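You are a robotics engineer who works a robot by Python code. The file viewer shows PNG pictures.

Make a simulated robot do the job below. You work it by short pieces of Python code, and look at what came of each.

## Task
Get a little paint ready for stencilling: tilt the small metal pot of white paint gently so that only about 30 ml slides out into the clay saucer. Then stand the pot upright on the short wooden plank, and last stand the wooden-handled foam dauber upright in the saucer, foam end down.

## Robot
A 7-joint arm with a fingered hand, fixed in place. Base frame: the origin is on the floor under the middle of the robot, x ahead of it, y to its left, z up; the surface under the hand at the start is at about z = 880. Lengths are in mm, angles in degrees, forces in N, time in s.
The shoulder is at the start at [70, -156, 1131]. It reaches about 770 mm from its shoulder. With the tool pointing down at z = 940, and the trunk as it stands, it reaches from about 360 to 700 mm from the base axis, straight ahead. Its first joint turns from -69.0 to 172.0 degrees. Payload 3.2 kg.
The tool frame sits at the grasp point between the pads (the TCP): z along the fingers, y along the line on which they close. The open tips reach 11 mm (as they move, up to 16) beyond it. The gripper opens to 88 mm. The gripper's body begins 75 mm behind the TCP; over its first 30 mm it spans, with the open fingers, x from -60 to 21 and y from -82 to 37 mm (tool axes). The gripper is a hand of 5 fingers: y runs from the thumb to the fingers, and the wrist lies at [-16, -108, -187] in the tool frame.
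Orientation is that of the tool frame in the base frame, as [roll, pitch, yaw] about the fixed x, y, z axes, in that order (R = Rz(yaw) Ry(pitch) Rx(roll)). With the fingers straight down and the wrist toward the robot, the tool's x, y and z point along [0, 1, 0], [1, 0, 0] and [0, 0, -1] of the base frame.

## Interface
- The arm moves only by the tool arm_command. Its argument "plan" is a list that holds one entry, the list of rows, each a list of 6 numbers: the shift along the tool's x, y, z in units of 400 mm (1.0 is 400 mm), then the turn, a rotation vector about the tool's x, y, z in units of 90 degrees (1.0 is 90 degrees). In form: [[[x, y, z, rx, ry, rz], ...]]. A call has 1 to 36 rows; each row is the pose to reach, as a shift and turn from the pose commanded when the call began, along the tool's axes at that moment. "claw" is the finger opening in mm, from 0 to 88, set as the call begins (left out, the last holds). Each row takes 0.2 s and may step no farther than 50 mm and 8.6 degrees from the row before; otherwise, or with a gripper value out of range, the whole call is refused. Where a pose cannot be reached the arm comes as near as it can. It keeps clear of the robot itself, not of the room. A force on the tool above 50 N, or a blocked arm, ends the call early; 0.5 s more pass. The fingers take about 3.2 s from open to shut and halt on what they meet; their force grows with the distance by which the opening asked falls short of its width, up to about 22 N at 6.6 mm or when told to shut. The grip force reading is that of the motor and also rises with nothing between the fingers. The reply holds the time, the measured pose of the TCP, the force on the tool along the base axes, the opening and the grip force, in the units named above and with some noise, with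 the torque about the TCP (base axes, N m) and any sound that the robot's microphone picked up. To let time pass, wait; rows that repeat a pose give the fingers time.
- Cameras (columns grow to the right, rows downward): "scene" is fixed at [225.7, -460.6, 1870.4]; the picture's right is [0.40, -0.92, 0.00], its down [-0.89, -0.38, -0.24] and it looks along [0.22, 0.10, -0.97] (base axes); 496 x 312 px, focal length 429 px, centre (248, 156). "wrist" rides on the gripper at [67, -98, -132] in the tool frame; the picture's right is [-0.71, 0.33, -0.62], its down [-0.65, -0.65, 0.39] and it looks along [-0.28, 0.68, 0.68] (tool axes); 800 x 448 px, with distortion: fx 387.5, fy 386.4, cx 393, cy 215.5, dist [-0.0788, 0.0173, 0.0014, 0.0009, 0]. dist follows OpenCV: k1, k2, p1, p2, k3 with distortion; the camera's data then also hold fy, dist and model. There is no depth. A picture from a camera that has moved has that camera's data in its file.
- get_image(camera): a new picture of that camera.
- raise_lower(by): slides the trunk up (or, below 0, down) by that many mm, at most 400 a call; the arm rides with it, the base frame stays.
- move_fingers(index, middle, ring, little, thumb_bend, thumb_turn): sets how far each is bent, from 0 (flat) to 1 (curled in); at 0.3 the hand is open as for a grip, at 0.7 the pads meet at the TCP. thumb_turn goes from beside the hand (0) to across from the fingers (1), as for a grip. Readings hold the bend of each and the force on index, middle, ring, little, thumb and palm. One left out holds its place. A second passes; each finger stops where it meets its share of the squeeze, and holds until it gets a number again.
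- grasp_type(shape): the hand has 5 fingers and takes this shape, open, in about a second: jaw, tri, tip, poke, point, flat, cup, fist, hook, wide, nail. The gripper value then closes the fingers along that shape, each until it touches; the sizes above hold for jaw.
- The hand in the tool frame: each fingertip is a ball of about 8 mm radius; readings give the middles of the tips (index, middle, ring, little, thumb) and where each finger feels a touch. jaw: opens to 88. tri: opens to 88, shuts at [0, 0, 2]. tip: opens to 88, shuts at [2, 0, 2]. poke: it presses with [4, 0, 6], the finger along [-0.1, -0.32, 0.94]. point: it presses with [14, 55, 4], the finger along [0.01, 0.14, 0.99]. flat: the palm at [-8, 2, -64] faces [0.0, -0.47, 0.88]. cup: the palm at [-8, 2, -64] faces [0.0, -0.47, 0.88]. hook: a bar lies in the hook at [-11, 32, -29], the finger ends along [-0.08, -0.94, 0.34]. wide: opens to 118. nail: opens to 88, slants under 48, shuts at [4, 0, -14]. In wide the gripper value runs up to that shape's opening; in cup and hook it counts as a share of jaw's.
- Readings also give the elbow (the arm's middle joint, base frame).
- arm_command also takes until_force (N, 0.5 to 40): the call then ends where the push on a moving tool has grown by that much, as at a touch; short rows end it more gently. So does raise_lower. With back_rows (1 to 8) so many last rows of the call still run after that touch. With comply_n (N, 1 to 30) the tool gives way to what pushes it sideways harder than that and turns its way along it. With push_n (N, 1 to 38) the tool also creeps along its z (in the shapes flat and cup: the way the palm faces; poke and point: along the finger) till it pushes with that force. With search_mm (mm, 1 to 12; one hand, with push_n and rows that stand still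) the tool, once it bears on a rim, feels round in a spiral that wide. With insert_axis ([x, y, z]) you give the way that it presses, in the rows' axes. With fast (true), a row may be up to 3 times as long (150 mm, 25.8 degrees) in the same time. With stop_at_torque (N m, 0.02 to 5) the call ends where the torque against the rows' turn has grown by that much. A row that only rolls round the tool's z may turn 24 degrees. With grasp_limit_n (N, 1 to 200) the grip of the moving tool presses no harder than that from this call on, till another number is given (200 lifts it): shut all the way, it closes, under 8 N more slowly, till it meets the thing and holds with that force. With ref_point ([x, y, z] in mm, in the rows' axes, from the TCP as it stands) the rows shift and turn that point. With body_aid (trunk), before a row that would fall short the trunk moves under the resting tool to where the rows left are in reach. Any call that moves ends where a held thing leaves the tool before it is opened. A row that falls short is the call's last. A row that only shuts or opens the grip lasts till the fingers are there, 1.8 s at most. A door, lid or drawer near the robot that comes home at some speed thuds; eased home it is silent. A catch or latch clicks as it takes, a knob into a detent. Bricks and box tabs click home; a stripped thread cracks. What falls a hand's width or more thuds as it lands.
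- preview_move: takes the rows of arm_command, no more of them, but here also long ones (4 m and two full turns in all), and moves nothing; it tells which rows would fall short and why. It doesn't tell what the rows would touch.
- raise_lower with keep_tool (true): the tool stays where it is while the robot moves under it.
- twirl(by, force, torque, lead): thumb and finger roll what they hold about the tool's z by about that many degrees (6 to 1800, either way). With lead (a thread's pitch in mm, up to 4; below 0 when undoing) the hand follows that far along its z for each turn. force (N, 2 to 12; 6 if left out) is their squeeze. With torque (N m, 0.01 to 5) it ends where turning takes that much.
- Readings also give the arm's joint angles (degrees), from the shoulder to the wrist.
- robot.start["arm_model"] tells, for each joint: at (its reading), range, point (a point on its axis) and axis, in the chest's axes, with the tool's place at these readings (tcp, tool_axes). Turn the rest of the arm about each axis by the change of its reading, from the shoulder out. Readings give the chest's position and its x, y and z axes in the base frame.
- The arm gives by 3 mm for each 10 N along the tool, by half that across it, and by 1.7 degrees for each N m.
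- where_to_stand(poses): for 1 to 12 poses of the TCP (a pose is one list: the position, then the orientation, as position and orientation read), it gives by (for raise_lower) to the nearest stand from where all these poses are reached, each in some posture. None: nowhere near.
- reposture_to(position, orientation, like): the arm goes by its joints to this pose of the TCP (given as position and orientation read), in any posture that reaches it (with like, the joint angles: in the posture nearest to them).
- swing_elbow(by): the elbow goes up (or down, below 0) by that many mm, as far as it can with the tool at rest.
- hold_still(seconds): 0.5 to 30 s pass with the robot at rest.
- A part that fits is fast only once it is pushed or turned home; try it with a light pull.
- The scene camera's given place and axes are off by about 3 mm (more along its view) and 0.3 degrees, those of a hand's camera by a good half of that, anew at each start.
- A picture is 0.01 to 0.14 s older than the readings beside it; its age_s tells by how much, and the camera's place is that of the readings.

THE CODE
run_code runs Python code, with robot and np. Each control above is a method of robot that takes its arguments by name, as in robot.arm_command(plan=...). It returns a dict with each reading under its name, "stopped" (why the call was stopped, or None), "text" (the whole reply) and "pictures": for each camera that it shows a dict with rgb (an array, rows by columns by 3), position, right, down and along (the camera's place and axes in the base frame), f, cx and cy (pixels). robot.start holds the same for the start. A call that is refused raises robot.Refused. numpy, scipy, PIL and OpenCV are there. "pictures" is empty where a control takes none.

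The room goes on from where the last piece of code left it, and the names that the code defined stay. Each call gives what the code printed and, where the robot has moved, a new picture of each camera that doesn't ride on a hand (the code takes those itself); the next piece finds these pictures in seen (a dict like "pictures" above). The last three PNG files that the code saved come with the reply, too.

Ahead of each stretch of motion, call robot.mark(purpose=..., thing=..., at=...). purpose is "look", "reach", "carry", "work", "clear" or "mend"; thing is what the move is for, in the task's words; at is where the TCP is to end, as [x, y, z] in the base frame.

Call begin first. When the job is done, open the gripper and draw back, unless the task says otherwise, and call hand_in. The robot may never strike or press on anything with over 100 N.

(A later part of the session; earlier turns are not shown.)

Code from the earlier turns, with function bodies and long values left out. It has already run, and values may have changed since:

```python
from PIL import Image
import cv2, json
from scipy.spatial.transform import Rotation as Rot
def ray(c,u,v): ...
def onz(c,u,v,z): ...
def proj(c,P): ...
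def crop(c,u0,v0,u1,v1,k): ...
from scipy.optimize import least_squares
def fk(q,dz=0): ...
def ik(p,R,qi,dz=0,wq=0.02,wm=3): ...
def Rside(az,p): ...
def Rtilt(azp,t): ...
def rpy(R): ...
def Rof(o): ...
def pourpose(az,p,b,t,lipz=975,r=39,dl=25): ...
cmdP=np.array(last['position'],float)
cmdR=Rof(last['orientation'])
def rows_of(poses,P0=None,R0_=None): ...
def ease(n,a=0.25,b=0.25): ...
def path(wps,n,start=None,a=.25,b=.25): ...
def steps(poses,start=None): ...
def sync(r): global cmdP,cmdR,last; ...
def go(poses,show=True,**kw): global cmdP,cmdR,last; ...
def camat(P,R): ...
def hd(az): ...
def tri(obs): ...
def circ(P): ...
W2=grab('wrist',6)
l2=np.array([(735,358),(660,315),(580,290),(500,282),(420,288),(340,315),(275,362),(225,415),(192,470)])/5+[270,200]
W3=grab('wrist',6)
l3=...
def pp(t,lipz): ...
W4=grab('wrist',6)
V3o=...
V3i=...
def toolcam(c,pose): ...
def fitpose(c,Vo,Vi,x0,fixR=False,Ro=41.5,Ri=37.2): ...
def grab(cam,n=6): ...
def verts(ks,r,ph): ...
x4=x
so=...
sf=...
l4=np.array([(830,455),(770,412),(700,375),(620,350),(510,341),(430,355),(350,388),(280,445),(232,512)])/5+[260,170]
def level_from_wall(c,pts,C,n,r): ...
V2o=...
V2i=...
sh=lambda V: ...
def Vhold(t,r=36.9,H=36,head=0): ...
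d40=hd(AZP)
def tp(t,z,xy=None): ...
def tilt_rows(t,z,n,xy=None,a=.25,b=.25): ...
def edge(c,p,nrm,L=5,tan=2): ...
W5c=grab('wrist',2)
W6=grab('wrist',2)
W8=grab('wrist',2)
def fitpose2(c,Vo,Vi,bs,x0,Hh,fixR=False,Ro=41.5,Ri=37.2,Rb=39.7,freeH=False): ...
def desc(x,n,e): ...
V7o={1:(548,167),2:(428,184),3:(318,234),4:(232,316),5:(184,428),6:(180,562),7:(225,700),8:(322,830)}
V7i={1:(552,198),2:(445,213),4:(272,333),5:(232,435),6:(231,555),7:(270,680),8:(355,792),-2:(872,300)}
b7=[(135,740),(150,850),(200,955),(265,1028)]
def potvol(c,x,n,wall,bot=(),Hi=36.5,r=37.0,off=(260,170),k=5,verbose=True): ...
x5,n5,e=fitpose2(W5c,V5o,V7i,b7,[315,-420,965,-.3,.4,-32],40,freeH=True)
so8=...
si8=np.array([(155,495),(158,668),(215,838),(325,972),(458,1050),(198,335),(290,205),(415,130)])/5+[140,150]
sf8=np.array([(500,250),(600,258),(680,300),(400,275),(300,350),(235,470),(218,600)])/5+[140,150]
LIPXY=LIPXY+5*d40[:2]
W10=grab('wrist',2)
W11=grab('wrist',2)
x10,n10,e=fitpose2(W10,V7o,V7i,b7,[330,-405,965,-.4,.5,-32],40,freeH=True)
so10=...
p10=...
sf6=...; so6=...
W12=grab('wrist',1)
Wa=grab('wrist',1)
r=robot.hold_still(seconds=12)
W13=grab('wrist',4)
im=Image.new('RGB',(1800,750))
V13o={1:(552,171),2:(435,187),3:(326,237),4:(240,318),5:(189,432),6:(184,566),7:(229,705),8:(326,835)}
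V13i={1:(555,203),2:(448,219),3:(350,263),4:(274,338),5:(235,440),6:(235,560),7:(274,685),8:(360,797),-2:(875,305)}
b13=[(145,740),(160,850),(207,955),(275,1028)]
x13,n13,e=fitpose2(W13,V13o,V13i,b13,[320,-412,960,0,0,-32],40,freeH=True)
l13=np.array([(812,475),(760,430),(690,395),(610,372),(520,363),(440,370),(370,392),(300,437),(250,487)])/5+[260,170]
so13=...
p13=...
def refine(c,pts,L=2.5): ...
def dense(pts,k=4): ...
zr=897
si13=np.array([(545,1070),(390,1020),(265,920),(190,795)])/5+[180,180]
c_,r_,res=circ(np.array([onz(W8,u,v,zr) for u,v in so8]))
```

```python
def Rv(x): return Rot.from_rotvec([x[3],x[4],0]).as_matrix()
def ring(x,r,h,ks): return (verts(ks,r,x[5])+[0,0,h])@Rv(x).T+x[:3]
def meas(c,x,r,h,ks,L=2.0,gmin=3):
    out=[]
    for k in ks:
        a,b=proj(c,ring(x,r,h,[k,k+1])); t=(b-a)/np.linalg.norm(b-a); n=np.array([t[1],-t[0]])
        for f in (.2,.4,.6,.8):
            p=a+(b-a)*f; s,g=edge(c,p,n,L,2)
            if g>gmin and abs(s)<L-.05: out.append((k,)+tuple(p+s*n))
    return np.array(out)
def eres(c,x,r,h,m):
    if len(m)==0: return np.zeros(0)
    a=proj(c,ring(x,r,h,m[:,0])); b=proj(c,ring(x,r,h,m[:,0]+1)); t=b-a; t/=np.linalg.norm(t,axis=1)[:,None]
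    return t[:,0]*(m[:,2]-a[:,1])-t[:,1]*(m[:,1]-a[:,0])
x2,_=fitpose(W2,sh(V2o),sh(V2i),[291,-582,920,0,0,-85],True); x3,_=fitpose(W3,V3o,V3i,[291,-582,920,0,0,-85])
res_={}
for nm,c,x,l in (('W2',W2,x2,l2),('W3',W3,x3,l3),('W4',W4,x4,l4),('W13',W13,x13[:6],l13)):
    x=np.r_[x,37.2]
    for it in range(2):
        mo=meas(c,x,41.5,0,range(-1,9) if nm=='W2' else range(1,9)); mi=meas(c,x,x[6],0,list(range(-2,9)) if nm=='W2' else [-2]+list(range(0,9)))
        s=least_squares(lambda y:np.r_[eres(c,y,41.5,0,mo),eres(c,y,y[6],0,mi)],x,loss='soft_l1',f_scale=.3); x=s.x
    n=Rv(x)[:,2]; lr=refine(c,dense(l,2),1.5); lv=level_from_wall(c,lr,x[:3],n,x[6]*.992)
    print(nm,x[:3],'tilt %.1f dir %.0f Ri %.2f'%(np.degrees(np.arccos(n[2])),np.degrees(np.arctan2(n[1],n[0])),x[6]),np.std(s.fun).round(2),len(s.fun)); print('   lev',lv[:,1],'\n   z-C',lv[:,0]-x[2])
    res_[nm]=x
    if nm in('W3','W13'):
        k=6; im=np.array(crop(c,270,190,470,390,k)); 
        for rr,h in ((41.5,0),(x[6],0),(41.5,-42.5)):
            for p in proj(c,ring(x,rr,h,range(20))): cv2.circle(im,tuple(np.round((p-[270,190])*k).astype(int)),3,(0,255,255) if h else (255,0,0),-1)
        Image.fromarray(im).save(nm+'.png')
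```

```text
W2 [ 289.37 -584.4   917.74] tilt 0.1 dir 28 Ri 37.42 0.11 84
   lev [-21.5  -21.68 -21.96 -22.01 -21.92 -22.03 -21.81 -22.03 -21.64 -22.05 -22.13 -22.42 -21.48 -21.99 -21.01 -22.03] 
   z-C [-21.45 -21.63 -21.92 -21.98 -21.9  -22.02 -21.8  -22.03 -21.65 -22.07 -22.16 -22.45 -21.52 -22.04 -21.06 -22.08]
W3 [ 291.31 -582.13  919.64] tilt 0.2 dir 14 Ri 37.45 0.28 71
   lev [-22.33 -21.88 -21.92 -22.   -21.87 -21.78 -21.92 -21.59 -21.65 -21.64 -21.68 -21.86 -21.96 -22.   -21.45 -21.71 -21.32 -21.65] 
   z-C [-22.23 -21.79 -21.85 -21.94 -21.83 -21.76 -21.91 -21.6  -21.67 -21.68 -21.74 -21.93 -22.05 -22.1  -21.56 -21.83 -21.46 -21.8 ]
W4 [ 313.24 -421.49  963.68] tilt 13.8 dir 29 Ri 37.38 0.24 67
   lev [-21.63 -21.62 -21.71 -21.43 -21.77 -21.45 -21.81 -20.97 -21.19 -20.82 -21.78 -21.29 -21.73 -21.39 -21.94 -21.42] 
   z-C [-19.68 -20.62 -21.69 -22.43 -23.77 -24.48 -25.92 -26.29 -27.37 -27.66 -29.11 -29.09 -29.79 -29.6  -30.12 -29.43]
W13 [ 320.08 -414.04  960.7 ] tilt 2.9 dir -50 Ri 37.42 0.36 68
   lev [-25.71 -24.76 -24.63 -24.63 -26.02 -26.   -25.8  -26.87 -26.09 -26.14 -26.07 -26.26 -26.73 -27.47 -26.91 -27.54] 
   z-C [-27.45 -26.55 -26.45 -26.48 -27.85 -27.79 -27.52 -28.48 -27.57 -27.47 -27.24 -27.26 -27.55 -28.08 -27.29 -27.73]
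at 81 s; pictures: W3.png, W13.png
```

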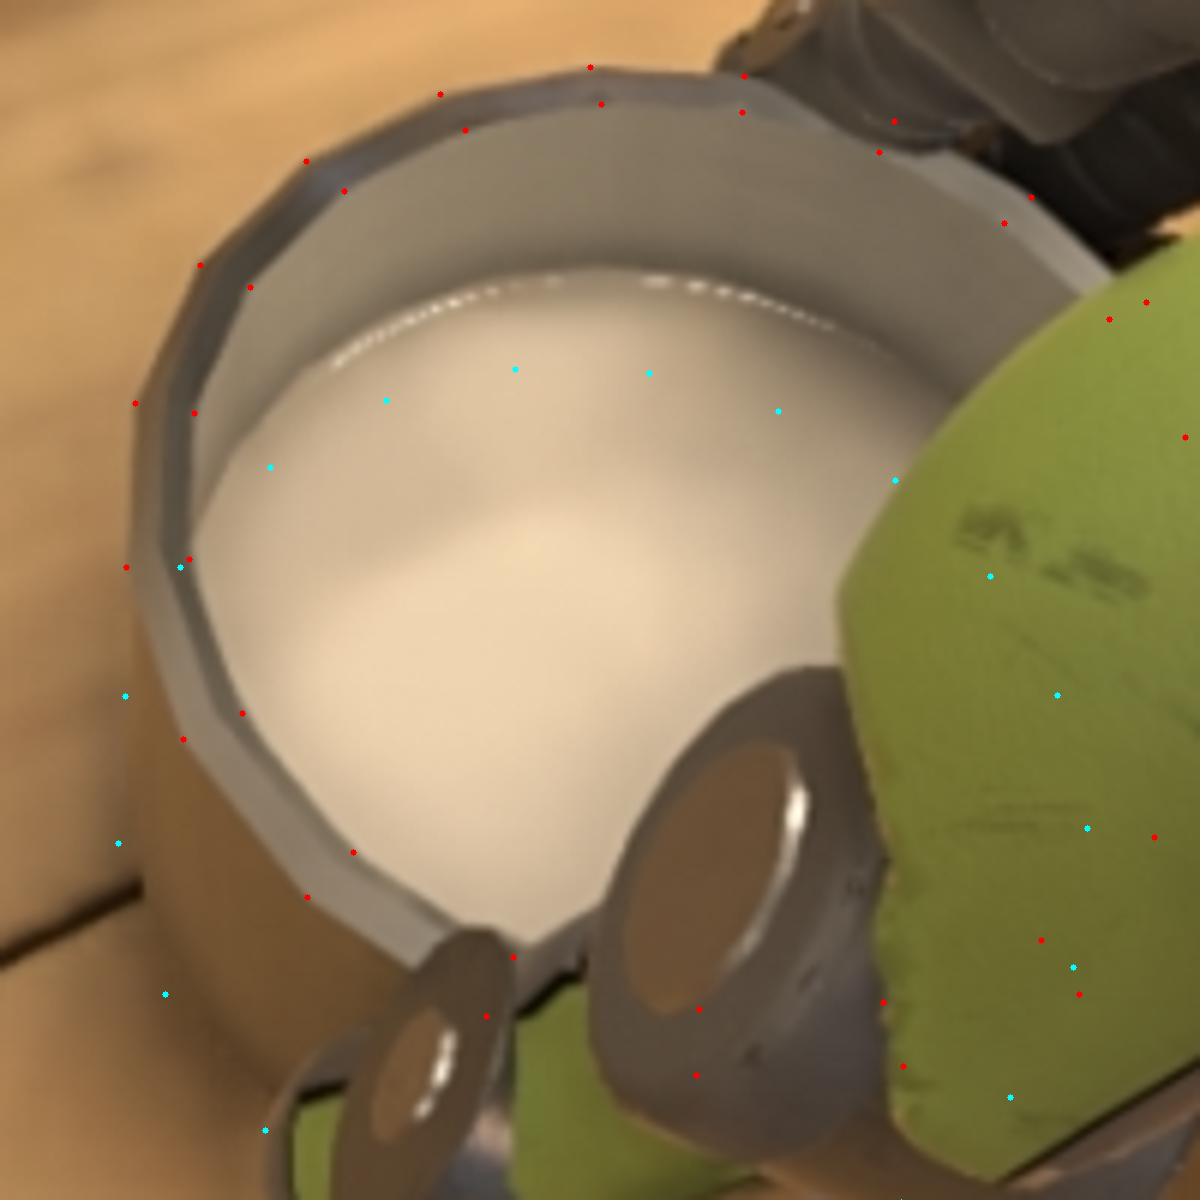

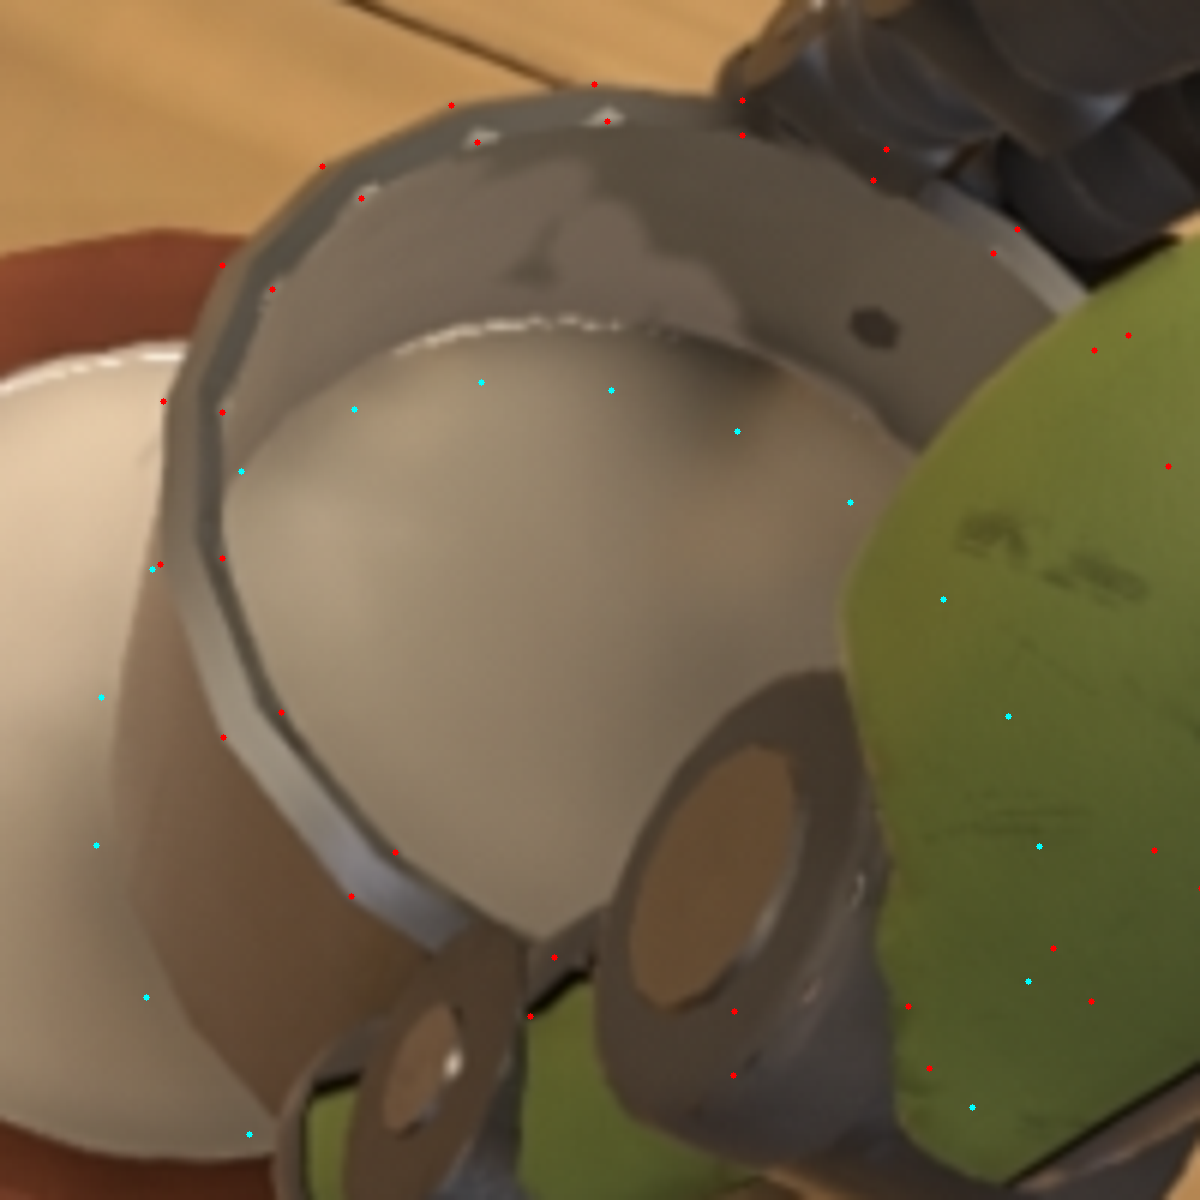

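```python
robot.mark(purpose='work',thing='small metal pot of white paint',at=[float(v) for v in tp(53.7,934)[0]])
ps=tilt_rows(53.7,934,20,xy=LIPXY-1*d40[:2],a=.2,b=.7); print(steps(ps))
pv=robot.preview_move(plan=[rows_of(ps)])['text']; print(pv)
assert pv.startswith('every')
r=go(ps,show=False); print(r['clock'],r['position'],r['orientation'],r['joint angles'])
Wa=grab('wrist',1)
r=robot.hold_still(seconds=4); print(r['clock'],r['mean force'],r['torque'],r['finger forces'],r['touch'])
W14=grab('wrist',2)
crop(Wa,140,150,440,400,3).save('c.png')
crop(W14,140,150,440,400,5).save('b.png')
crop(W12,140,150,440,400,5).save('a.png')
```

```text
(np.float64(1.6728672803104148), np.float64(3.6926529859079187))
every row is in reach
fingertips at the last pose, as now bent (base frame): [[368.0, -430.0, 960.0], [353.0, -440.0, 964.0], [340.0, -446.0, 975.0], [333.0, -451.0, 998.0], [302.0, -366.0, 961.0]]
85.5 [333.0, -400.4, 963.5] [179.8, 25.8, 39.9] [36.1, 103.8, 125.7, 132.3, 46.5, 90.4, -98.4]
89.6 [0.12, -0.03, -1.61] [0.01, 0.01, -0.01] [5.2, 7.0, 0.3, 0.0, 11.8, 0.0] [[7.1, 37.6, -5.8], [-8.1, 38.4, 5.2], None, None, [-3.1, -41.5, 2.2]]
at 90 s; pictures: scene, c.png, b.png, a.png
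```

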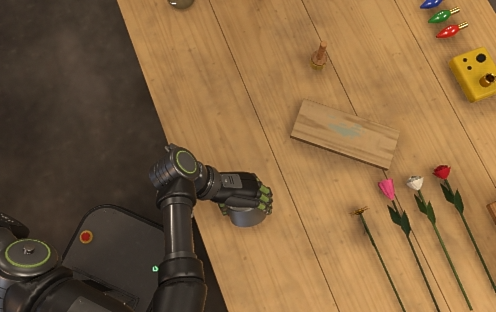

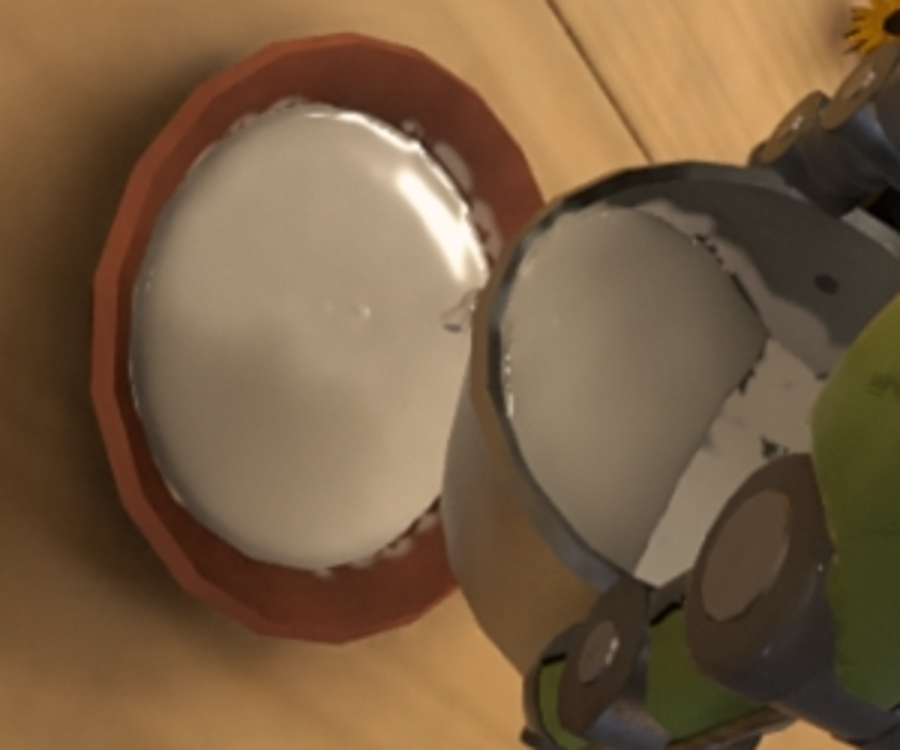

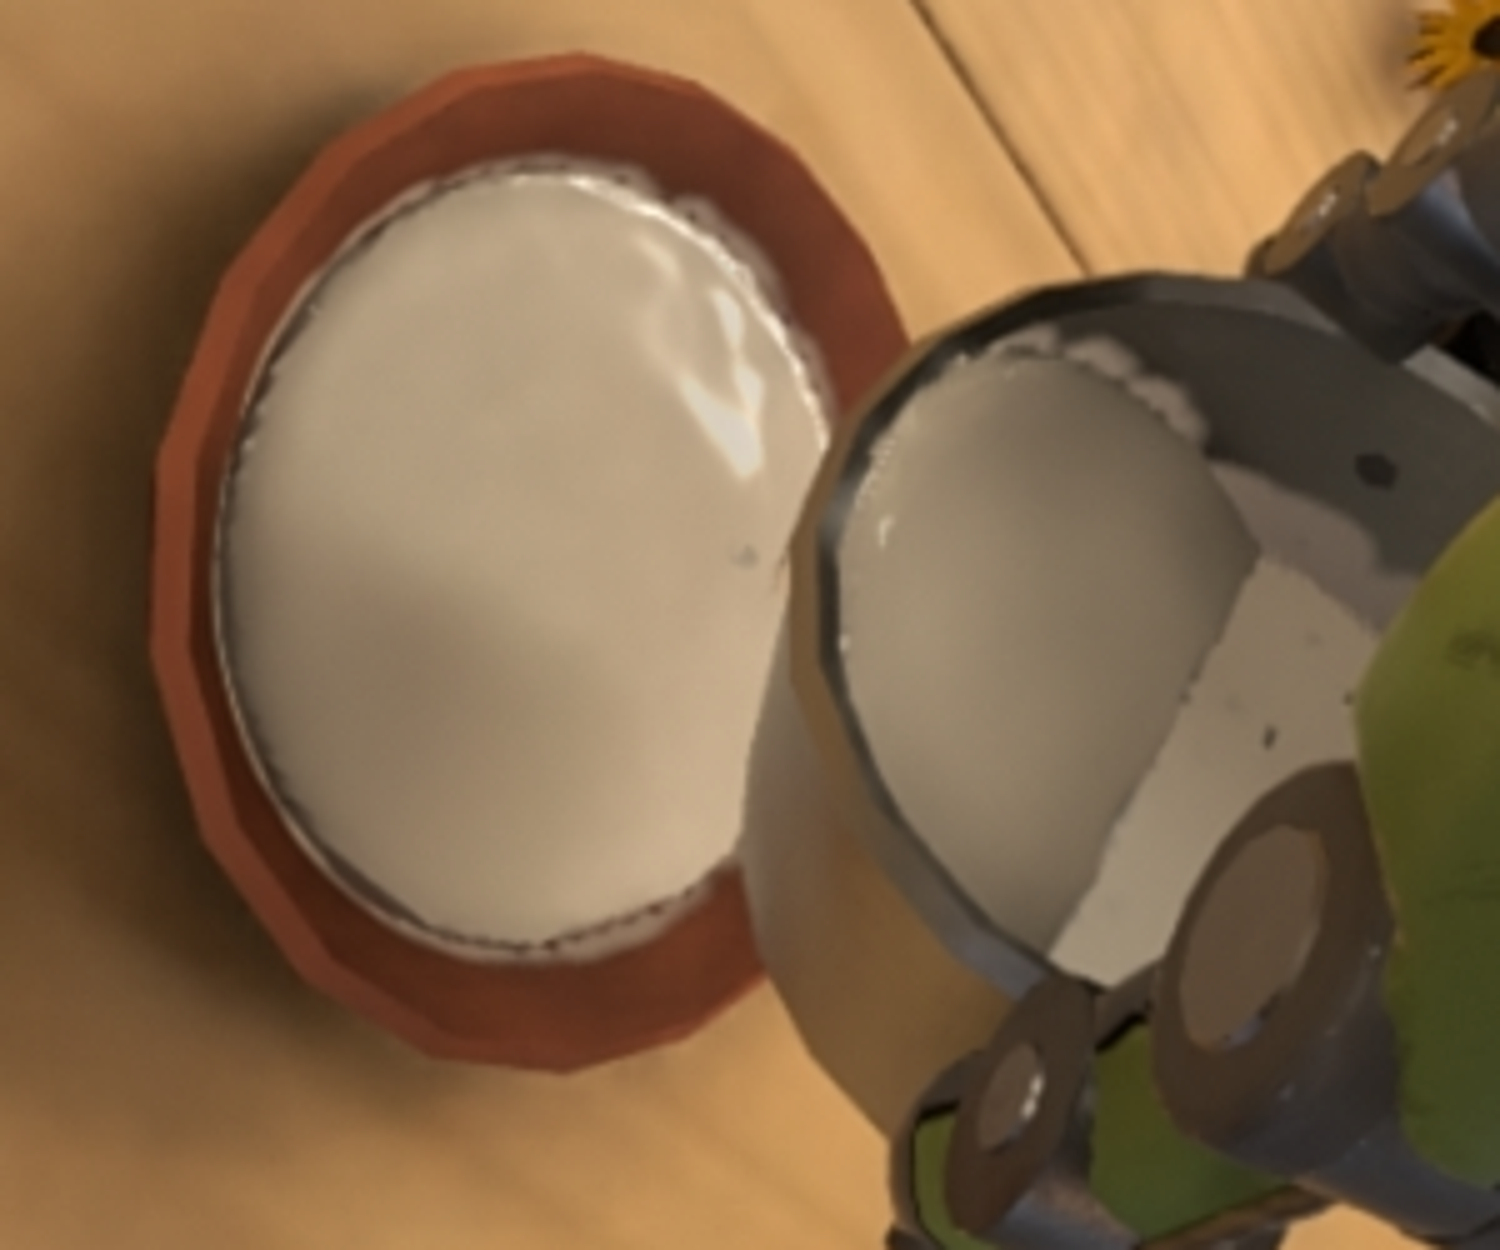

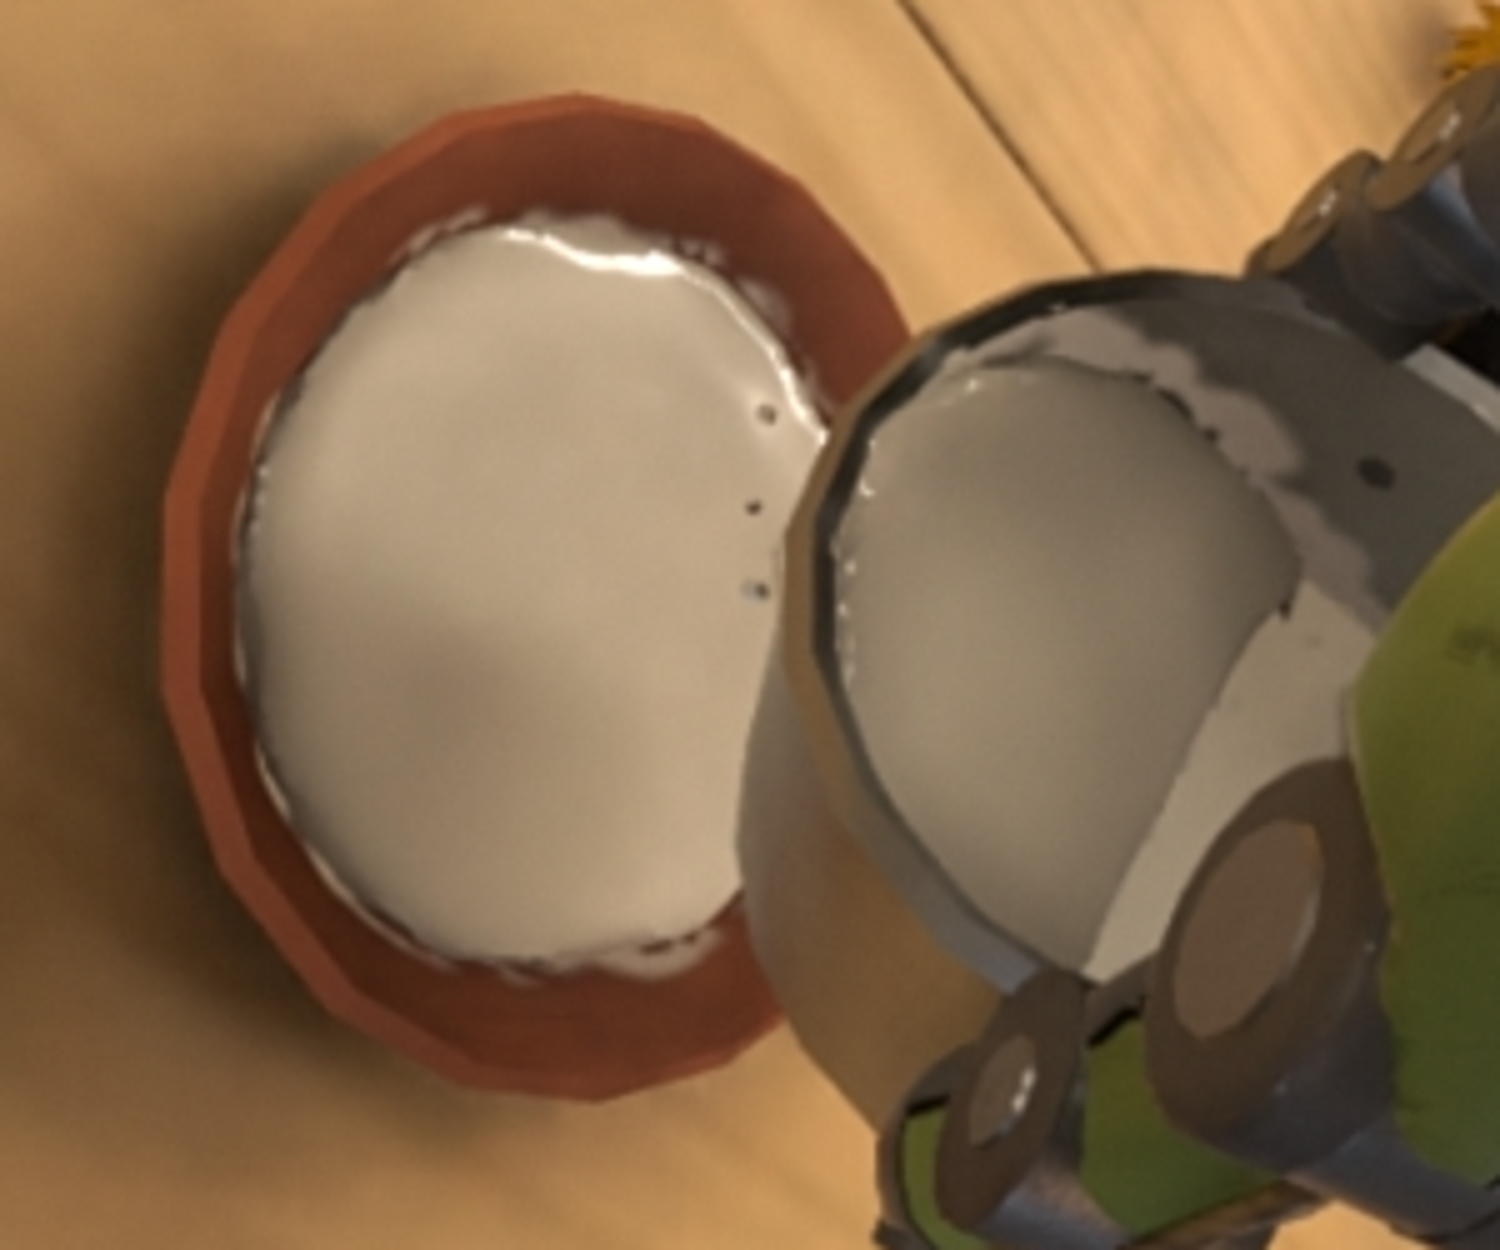

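```python
W15=grab('wrist',2)
for nm,c,wl,bt in (('W12',W12,[(1040,358),(1110,372),(1170,400),(1220,450),(1265,500),(1297,555)],[(1260,628),(1210,710),(1160,810),(1115,900),(1090,965)]),('W14',W14,[(1040,355),(1100,372),(1160,412),(1205,460),(1250,535)],[(1225,620),(1185,705),(1135,790),(1095,880),(1055,950)])):
    x,n,e=fitpose2(c,V7o if nm=='W12' else V13o,V7i if nm=='W12' else V13i,b7 if nm=='W12' else b13,[330,-405,965,-.4,.5,-32],40,freeH=True); desc(x,n,e)
    potvol(c,x,n,wl,bt,Hi=38,off=(140,150))
crop(W15,140,150,440,400,5).save('b.png')
```

```text
[ 338.41 -399.68  964.99] tilt 44.5 dir 39.5 H 49.5 e 0.61
slope 44.1 centre depth -34.2 at lip 1.7 V 41.1 [-1.59 -0.13  1.63  1.61  2.76  2.64  0.03 -1.29 -1.76 -2.15 -1.76]
[ 337.93 -400.51  965.97] tilt 49.3 dir 39.8 H 48.6 e 0.57
slope 49.2 centre depth -39.4 at lip 3.4 V 35.7 [-0.86  0.11  0.87  1.12  0.21  0.61  0.49 -0.72 -0.53 -1.31]
at 93 s; pictures: b.png
```

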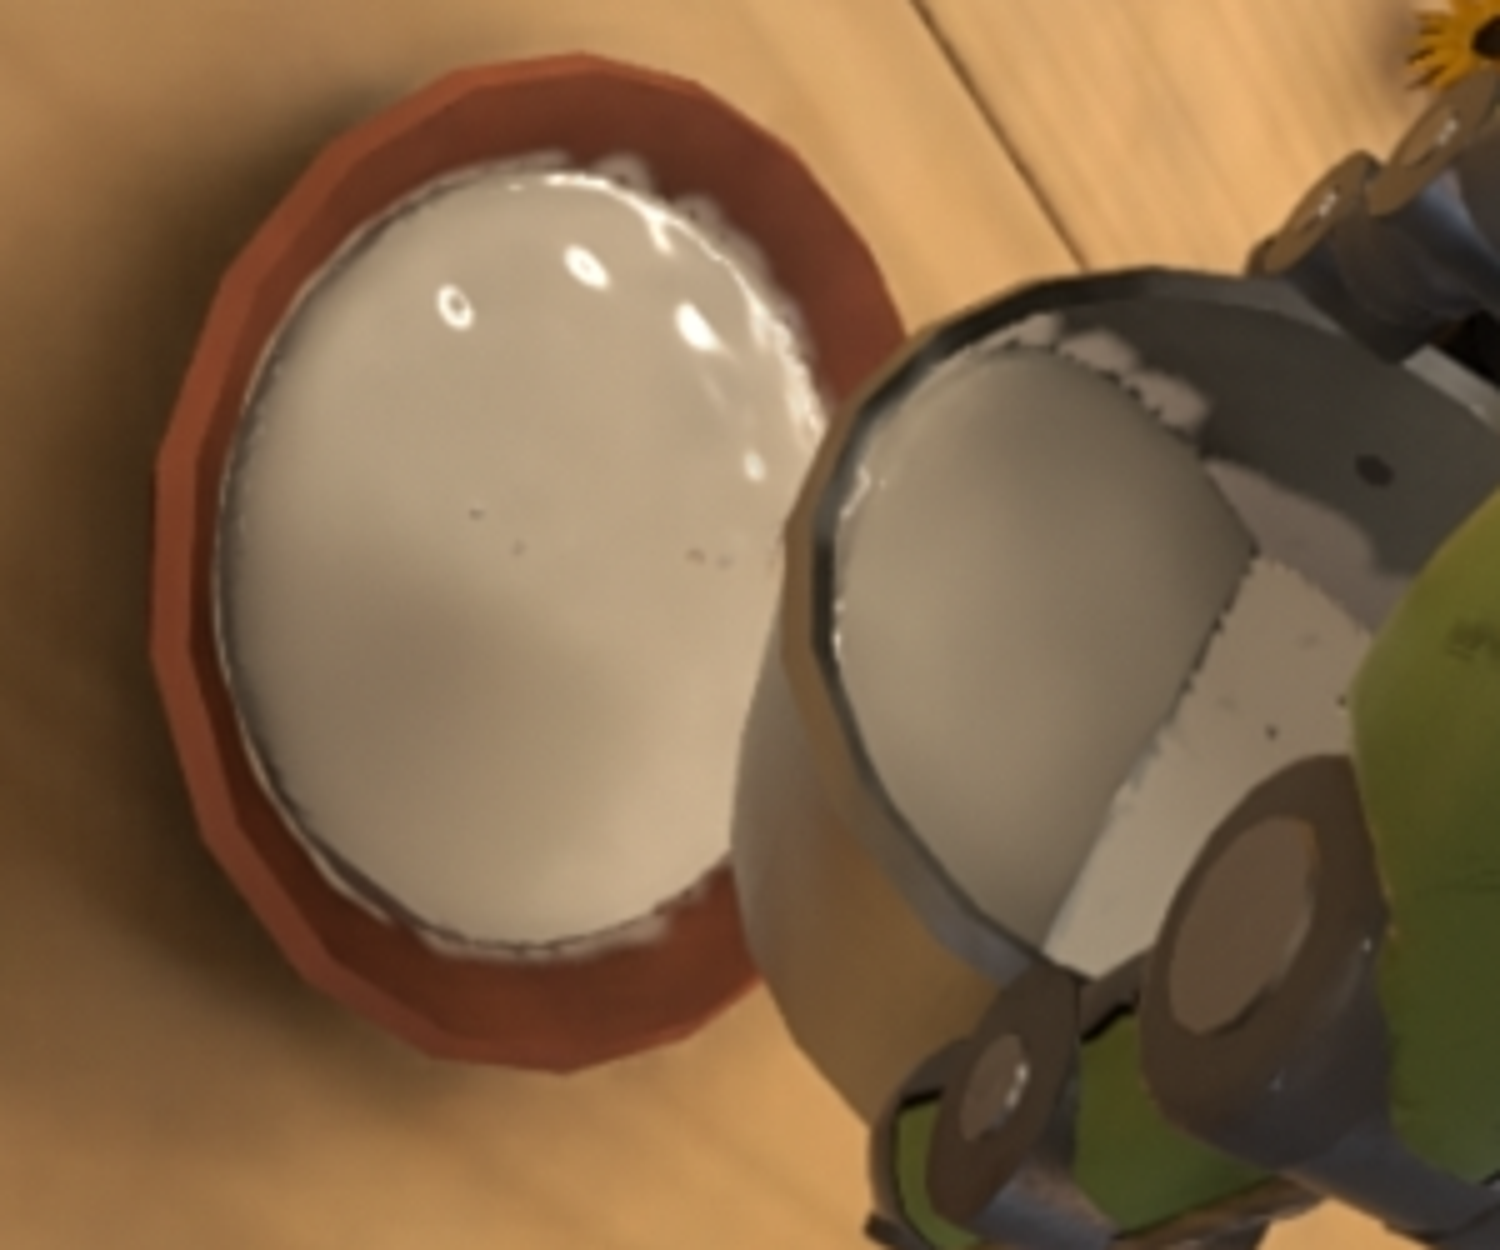

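```python
robot.mark(purpose='work',thing='small metal pot of white paint',at=[float(v) for v in tp(4,958,LIPXY-8*d40[:2])[0]])
r=go(tilt_rows(4,958,14,xy=LIPXY-8*d40[:2]),show=False); print(r['clock'],r['position'],r['orientation'],r['joint angles'])
r=robot.hold_still(seconds=4); print(r['text']); last=r
W16=grab('wrist',4); W16_pose=(np.array(r['position']),Rof(r['orientation']))
crop(W16,180,180,480,430,5).save('b.png')
def fitedges(c,x):
    for it in range(3):
        mo=meas(c,x,41.5,0,range(1,9),L=3 if it==0 else 2); mi=meas(c,x,x[6],0,[-2]+list(range(0,9)),L=2.5 if it==0 else 2)
        s=least_squares(lambda y:np.r_[eres(c,y,41.5,0,mo),eres(c,y,y[6],0,mi)],x,loss='soft_l1',f_scale=.3); x=s.x
    n=Rv(x)[:,2]; print(x[:3],'tilt %.1f dir %.0f Ri %.2f'%(np.degrees(np.arccos(n[2])),np.degrees(np.arctan2(n[1],n[0])),x[6]),np.std(s.fun).round(2),len(s.fun))
    return x,n
x=res_['W13'].copy(); x[:3]+=W16['position']-W13['position']
x16,n16=fitedges(W16,x)
lv=level_from_wall(W16,refine(W16,dense(l13+[0,1.5],2),2),x16[:3],n16,x16[6]*.992); print(lv[:,0]-x16[2],np.median(lv[:,0]-x16[2]))
a=refine(W16,refine(W16,dense(so13),4)); b=refine(W16,refine(W16,dense(p13),5),3)
c_,r_,res=circ(np.array([onz(W16,u,v,zr) for u,v in a]))
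s=least_squares(lambda x:[np.linalg.norm(onz(W16,u,v,x[0])[:2]-c_)-x[1] for u,v in b],[888,40],loss='soft_l1',f_scale=.3)
print(c_,r_,res.std().round(2),'z,r',s.x,np.std(s.fun).round(2))
```

```text
96.0 [319.0, -411.2, 954.4] [179.9, -24.1, 40.1] [55.1, 136.4, 87.8, 134.5, 41.5, 17.7, -82.4]
clock: 100.0
position: [318.9, -411.5, 954.4]
orientation: [179.9, -24.1, 40.1]
contact_force: [0.0, 0.0, -0.8]
mean force: [0.16, 0.07, -1.61]
torque: [0.03, 0.03, 0.0]
opening: 79.6
gripper_force: 15.7
shape: wide
bend: [0.36, 0.38, 0.42, 0.44, 0.32, 0.99]
finger forces: [4.9, 6.5, 0.2, 0.1, 11.2, 0.0]
fingertips: [[9.7, 45.3, -0.4], [-9.7, 43.2, 4.6], [-27.2, 38.9, 0.4], [-45.0, 37.6, -15.8], [-1.4, -46.1, 2.8]]
touch: [[6.9, 37.8, -5.9], [-9.0, 37.9, 5.4], -, -, [-1.7, -41.8, 0.9]]
joint angles: [55.2, 136.4, 87.8, 134.5, 41.5, 17.8, -82.4]
elbow: [-61.7, -346.3, 1299.7]
trunk travel left (down, up): [-832.0, 8.0]
chest position: [0.2, -3.0, 1207.9]
chest axes: [[1.0, 0.0, 0.0004], [0.0, 1.0, 0.0021], [-0.0004, -0.0021, 1.0]]
[ 318.2  -412.9   962.63] tilt 2.9 dir -52 Ri 37.41 0.39 68
[-28.65 -27.52 -26.79 -27.07 -29.13 -29.01 -28.25 -29.59 -29.26 -28.64 -28.45 -28.51 -28.85 -29.6  -28.95 -29.37] -28.748704233785986
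[ 346.81 -392.08] 51.9 0.17 z,r [891.32  42.99] 0.13
at 100 s; pictures: scene, b.png
```

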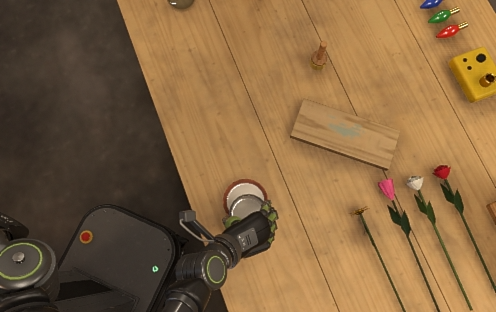

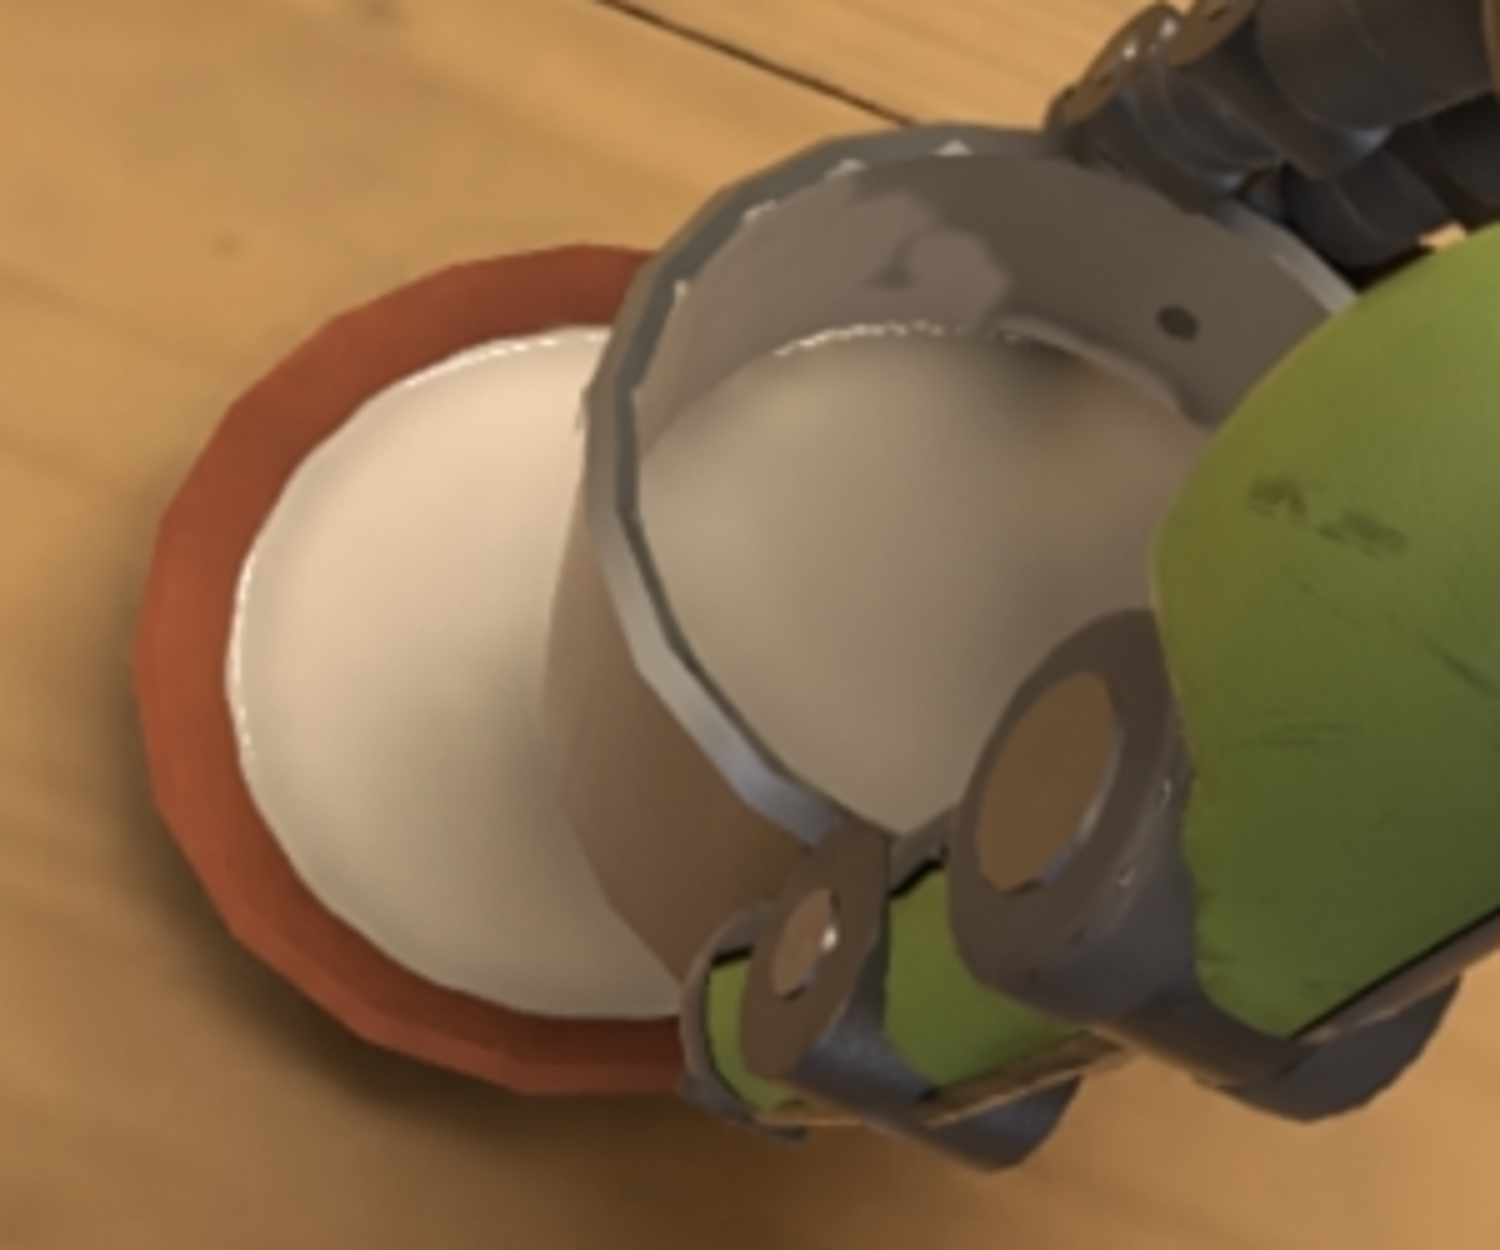

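```python
Rfix=Rtilt(-52+180,2.4)
Rpl=Rot.from_euler('z',-30,degrees=True).as_matrix()@Rfix@cmdR
Ppl=np.array([591.,-543.,940.])
robot.mark(purpose='carry',thing='small metal pot of white paint',at=[591.,-543.,930.])
wps=[(cmdP*.5+Ppl*.5+[0,0,16],Rot.from_euler('z',-15,degrees=True).as_matrix()@Rfix@cmdR),(np.array([578,-536,955.]),Rot.from_euler('z',1,degrees=True).as_matrix()@Rpl),(Ppl,Rpl)]
ps=path(wps,18,a=.3,b=.4); print(steps(ps))
pv=robot.preview_move(plan=[rows_of(ps+[(Ppl-[0,0,16],Rpl)])])['text']; print(pv)
assert pv.startswith('every')
r=go(ps)
W17=grab('wrist',4); W17_pose=(np.array(r['position']),Rof(r['orientation']))
Image.fromarray(W17['rgb']).resize((1600,896),Image.LANCZOS).save('w.png')
S5=grab('scene',6); crop(S5,180,20,430,290,5).save('s.png')
```

```text
(np.float64(24.496634293015404), np.float64(2.683793860340443))
every row is in reach
fingertips at the last pose, as now bent (base frame): [[608.0, -584.0, 930.0], [592.0, -586.0, 919.0], [574.0, -585.0, 915.0], [551.0, -588.0, 923.0], [584.0, -497.0, 919.0]]
clock: 104.1
position: [591.5, -541.7, 939.9]
orientation: [177.3, -23.7, 11.2]
contact_force: [0.0, 0.9, -2.2]
torque: [0.03, 0.01, -0.05]
opening: 79.5
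gripper_force: 14.6
shape: wide
bend: [0.35, 0.38, 0.42, 0.44, 0.32, 0.99]
finger forces: [5.1, 6.6, 0.2, 0.1, 11.2, 0.1]
fingertips: [[9.7, 45.3, -0.4], [-9.7, 43.2, 4.6], [-27.2, 38.9, 0.4], [-45.0, 37.6, -15.8], [-1.4, -46.1, 2.8]]
touch: [[7.2, 38.2, -5.7], [-9.0, 37.5, 5.4], -, -, [-2.0, -41.0, 1.2]]
joint angles: [66.0, 64.5, 105.9, 56.6, 45.0, 51.1, -83.6]
elbow: [191.5, -368.1, 1157.3]
joints allow a turn about the tool's z of: [30.0, -40.0]
trunk travel left (down, up): [-832.0, 8.0]
chest position: [1.1, -3.4, 1205.4]
chest axes: [[1.0, 0.0, -0.001], [0.0, 1.0, 0.0023], [0.001, -0.0023, 1.0]]
err [ 0.5  1.3 -0.1] [-0.11  0.18  0.1 ]
at 105 s; pictures: scene, w.png, s.png
```

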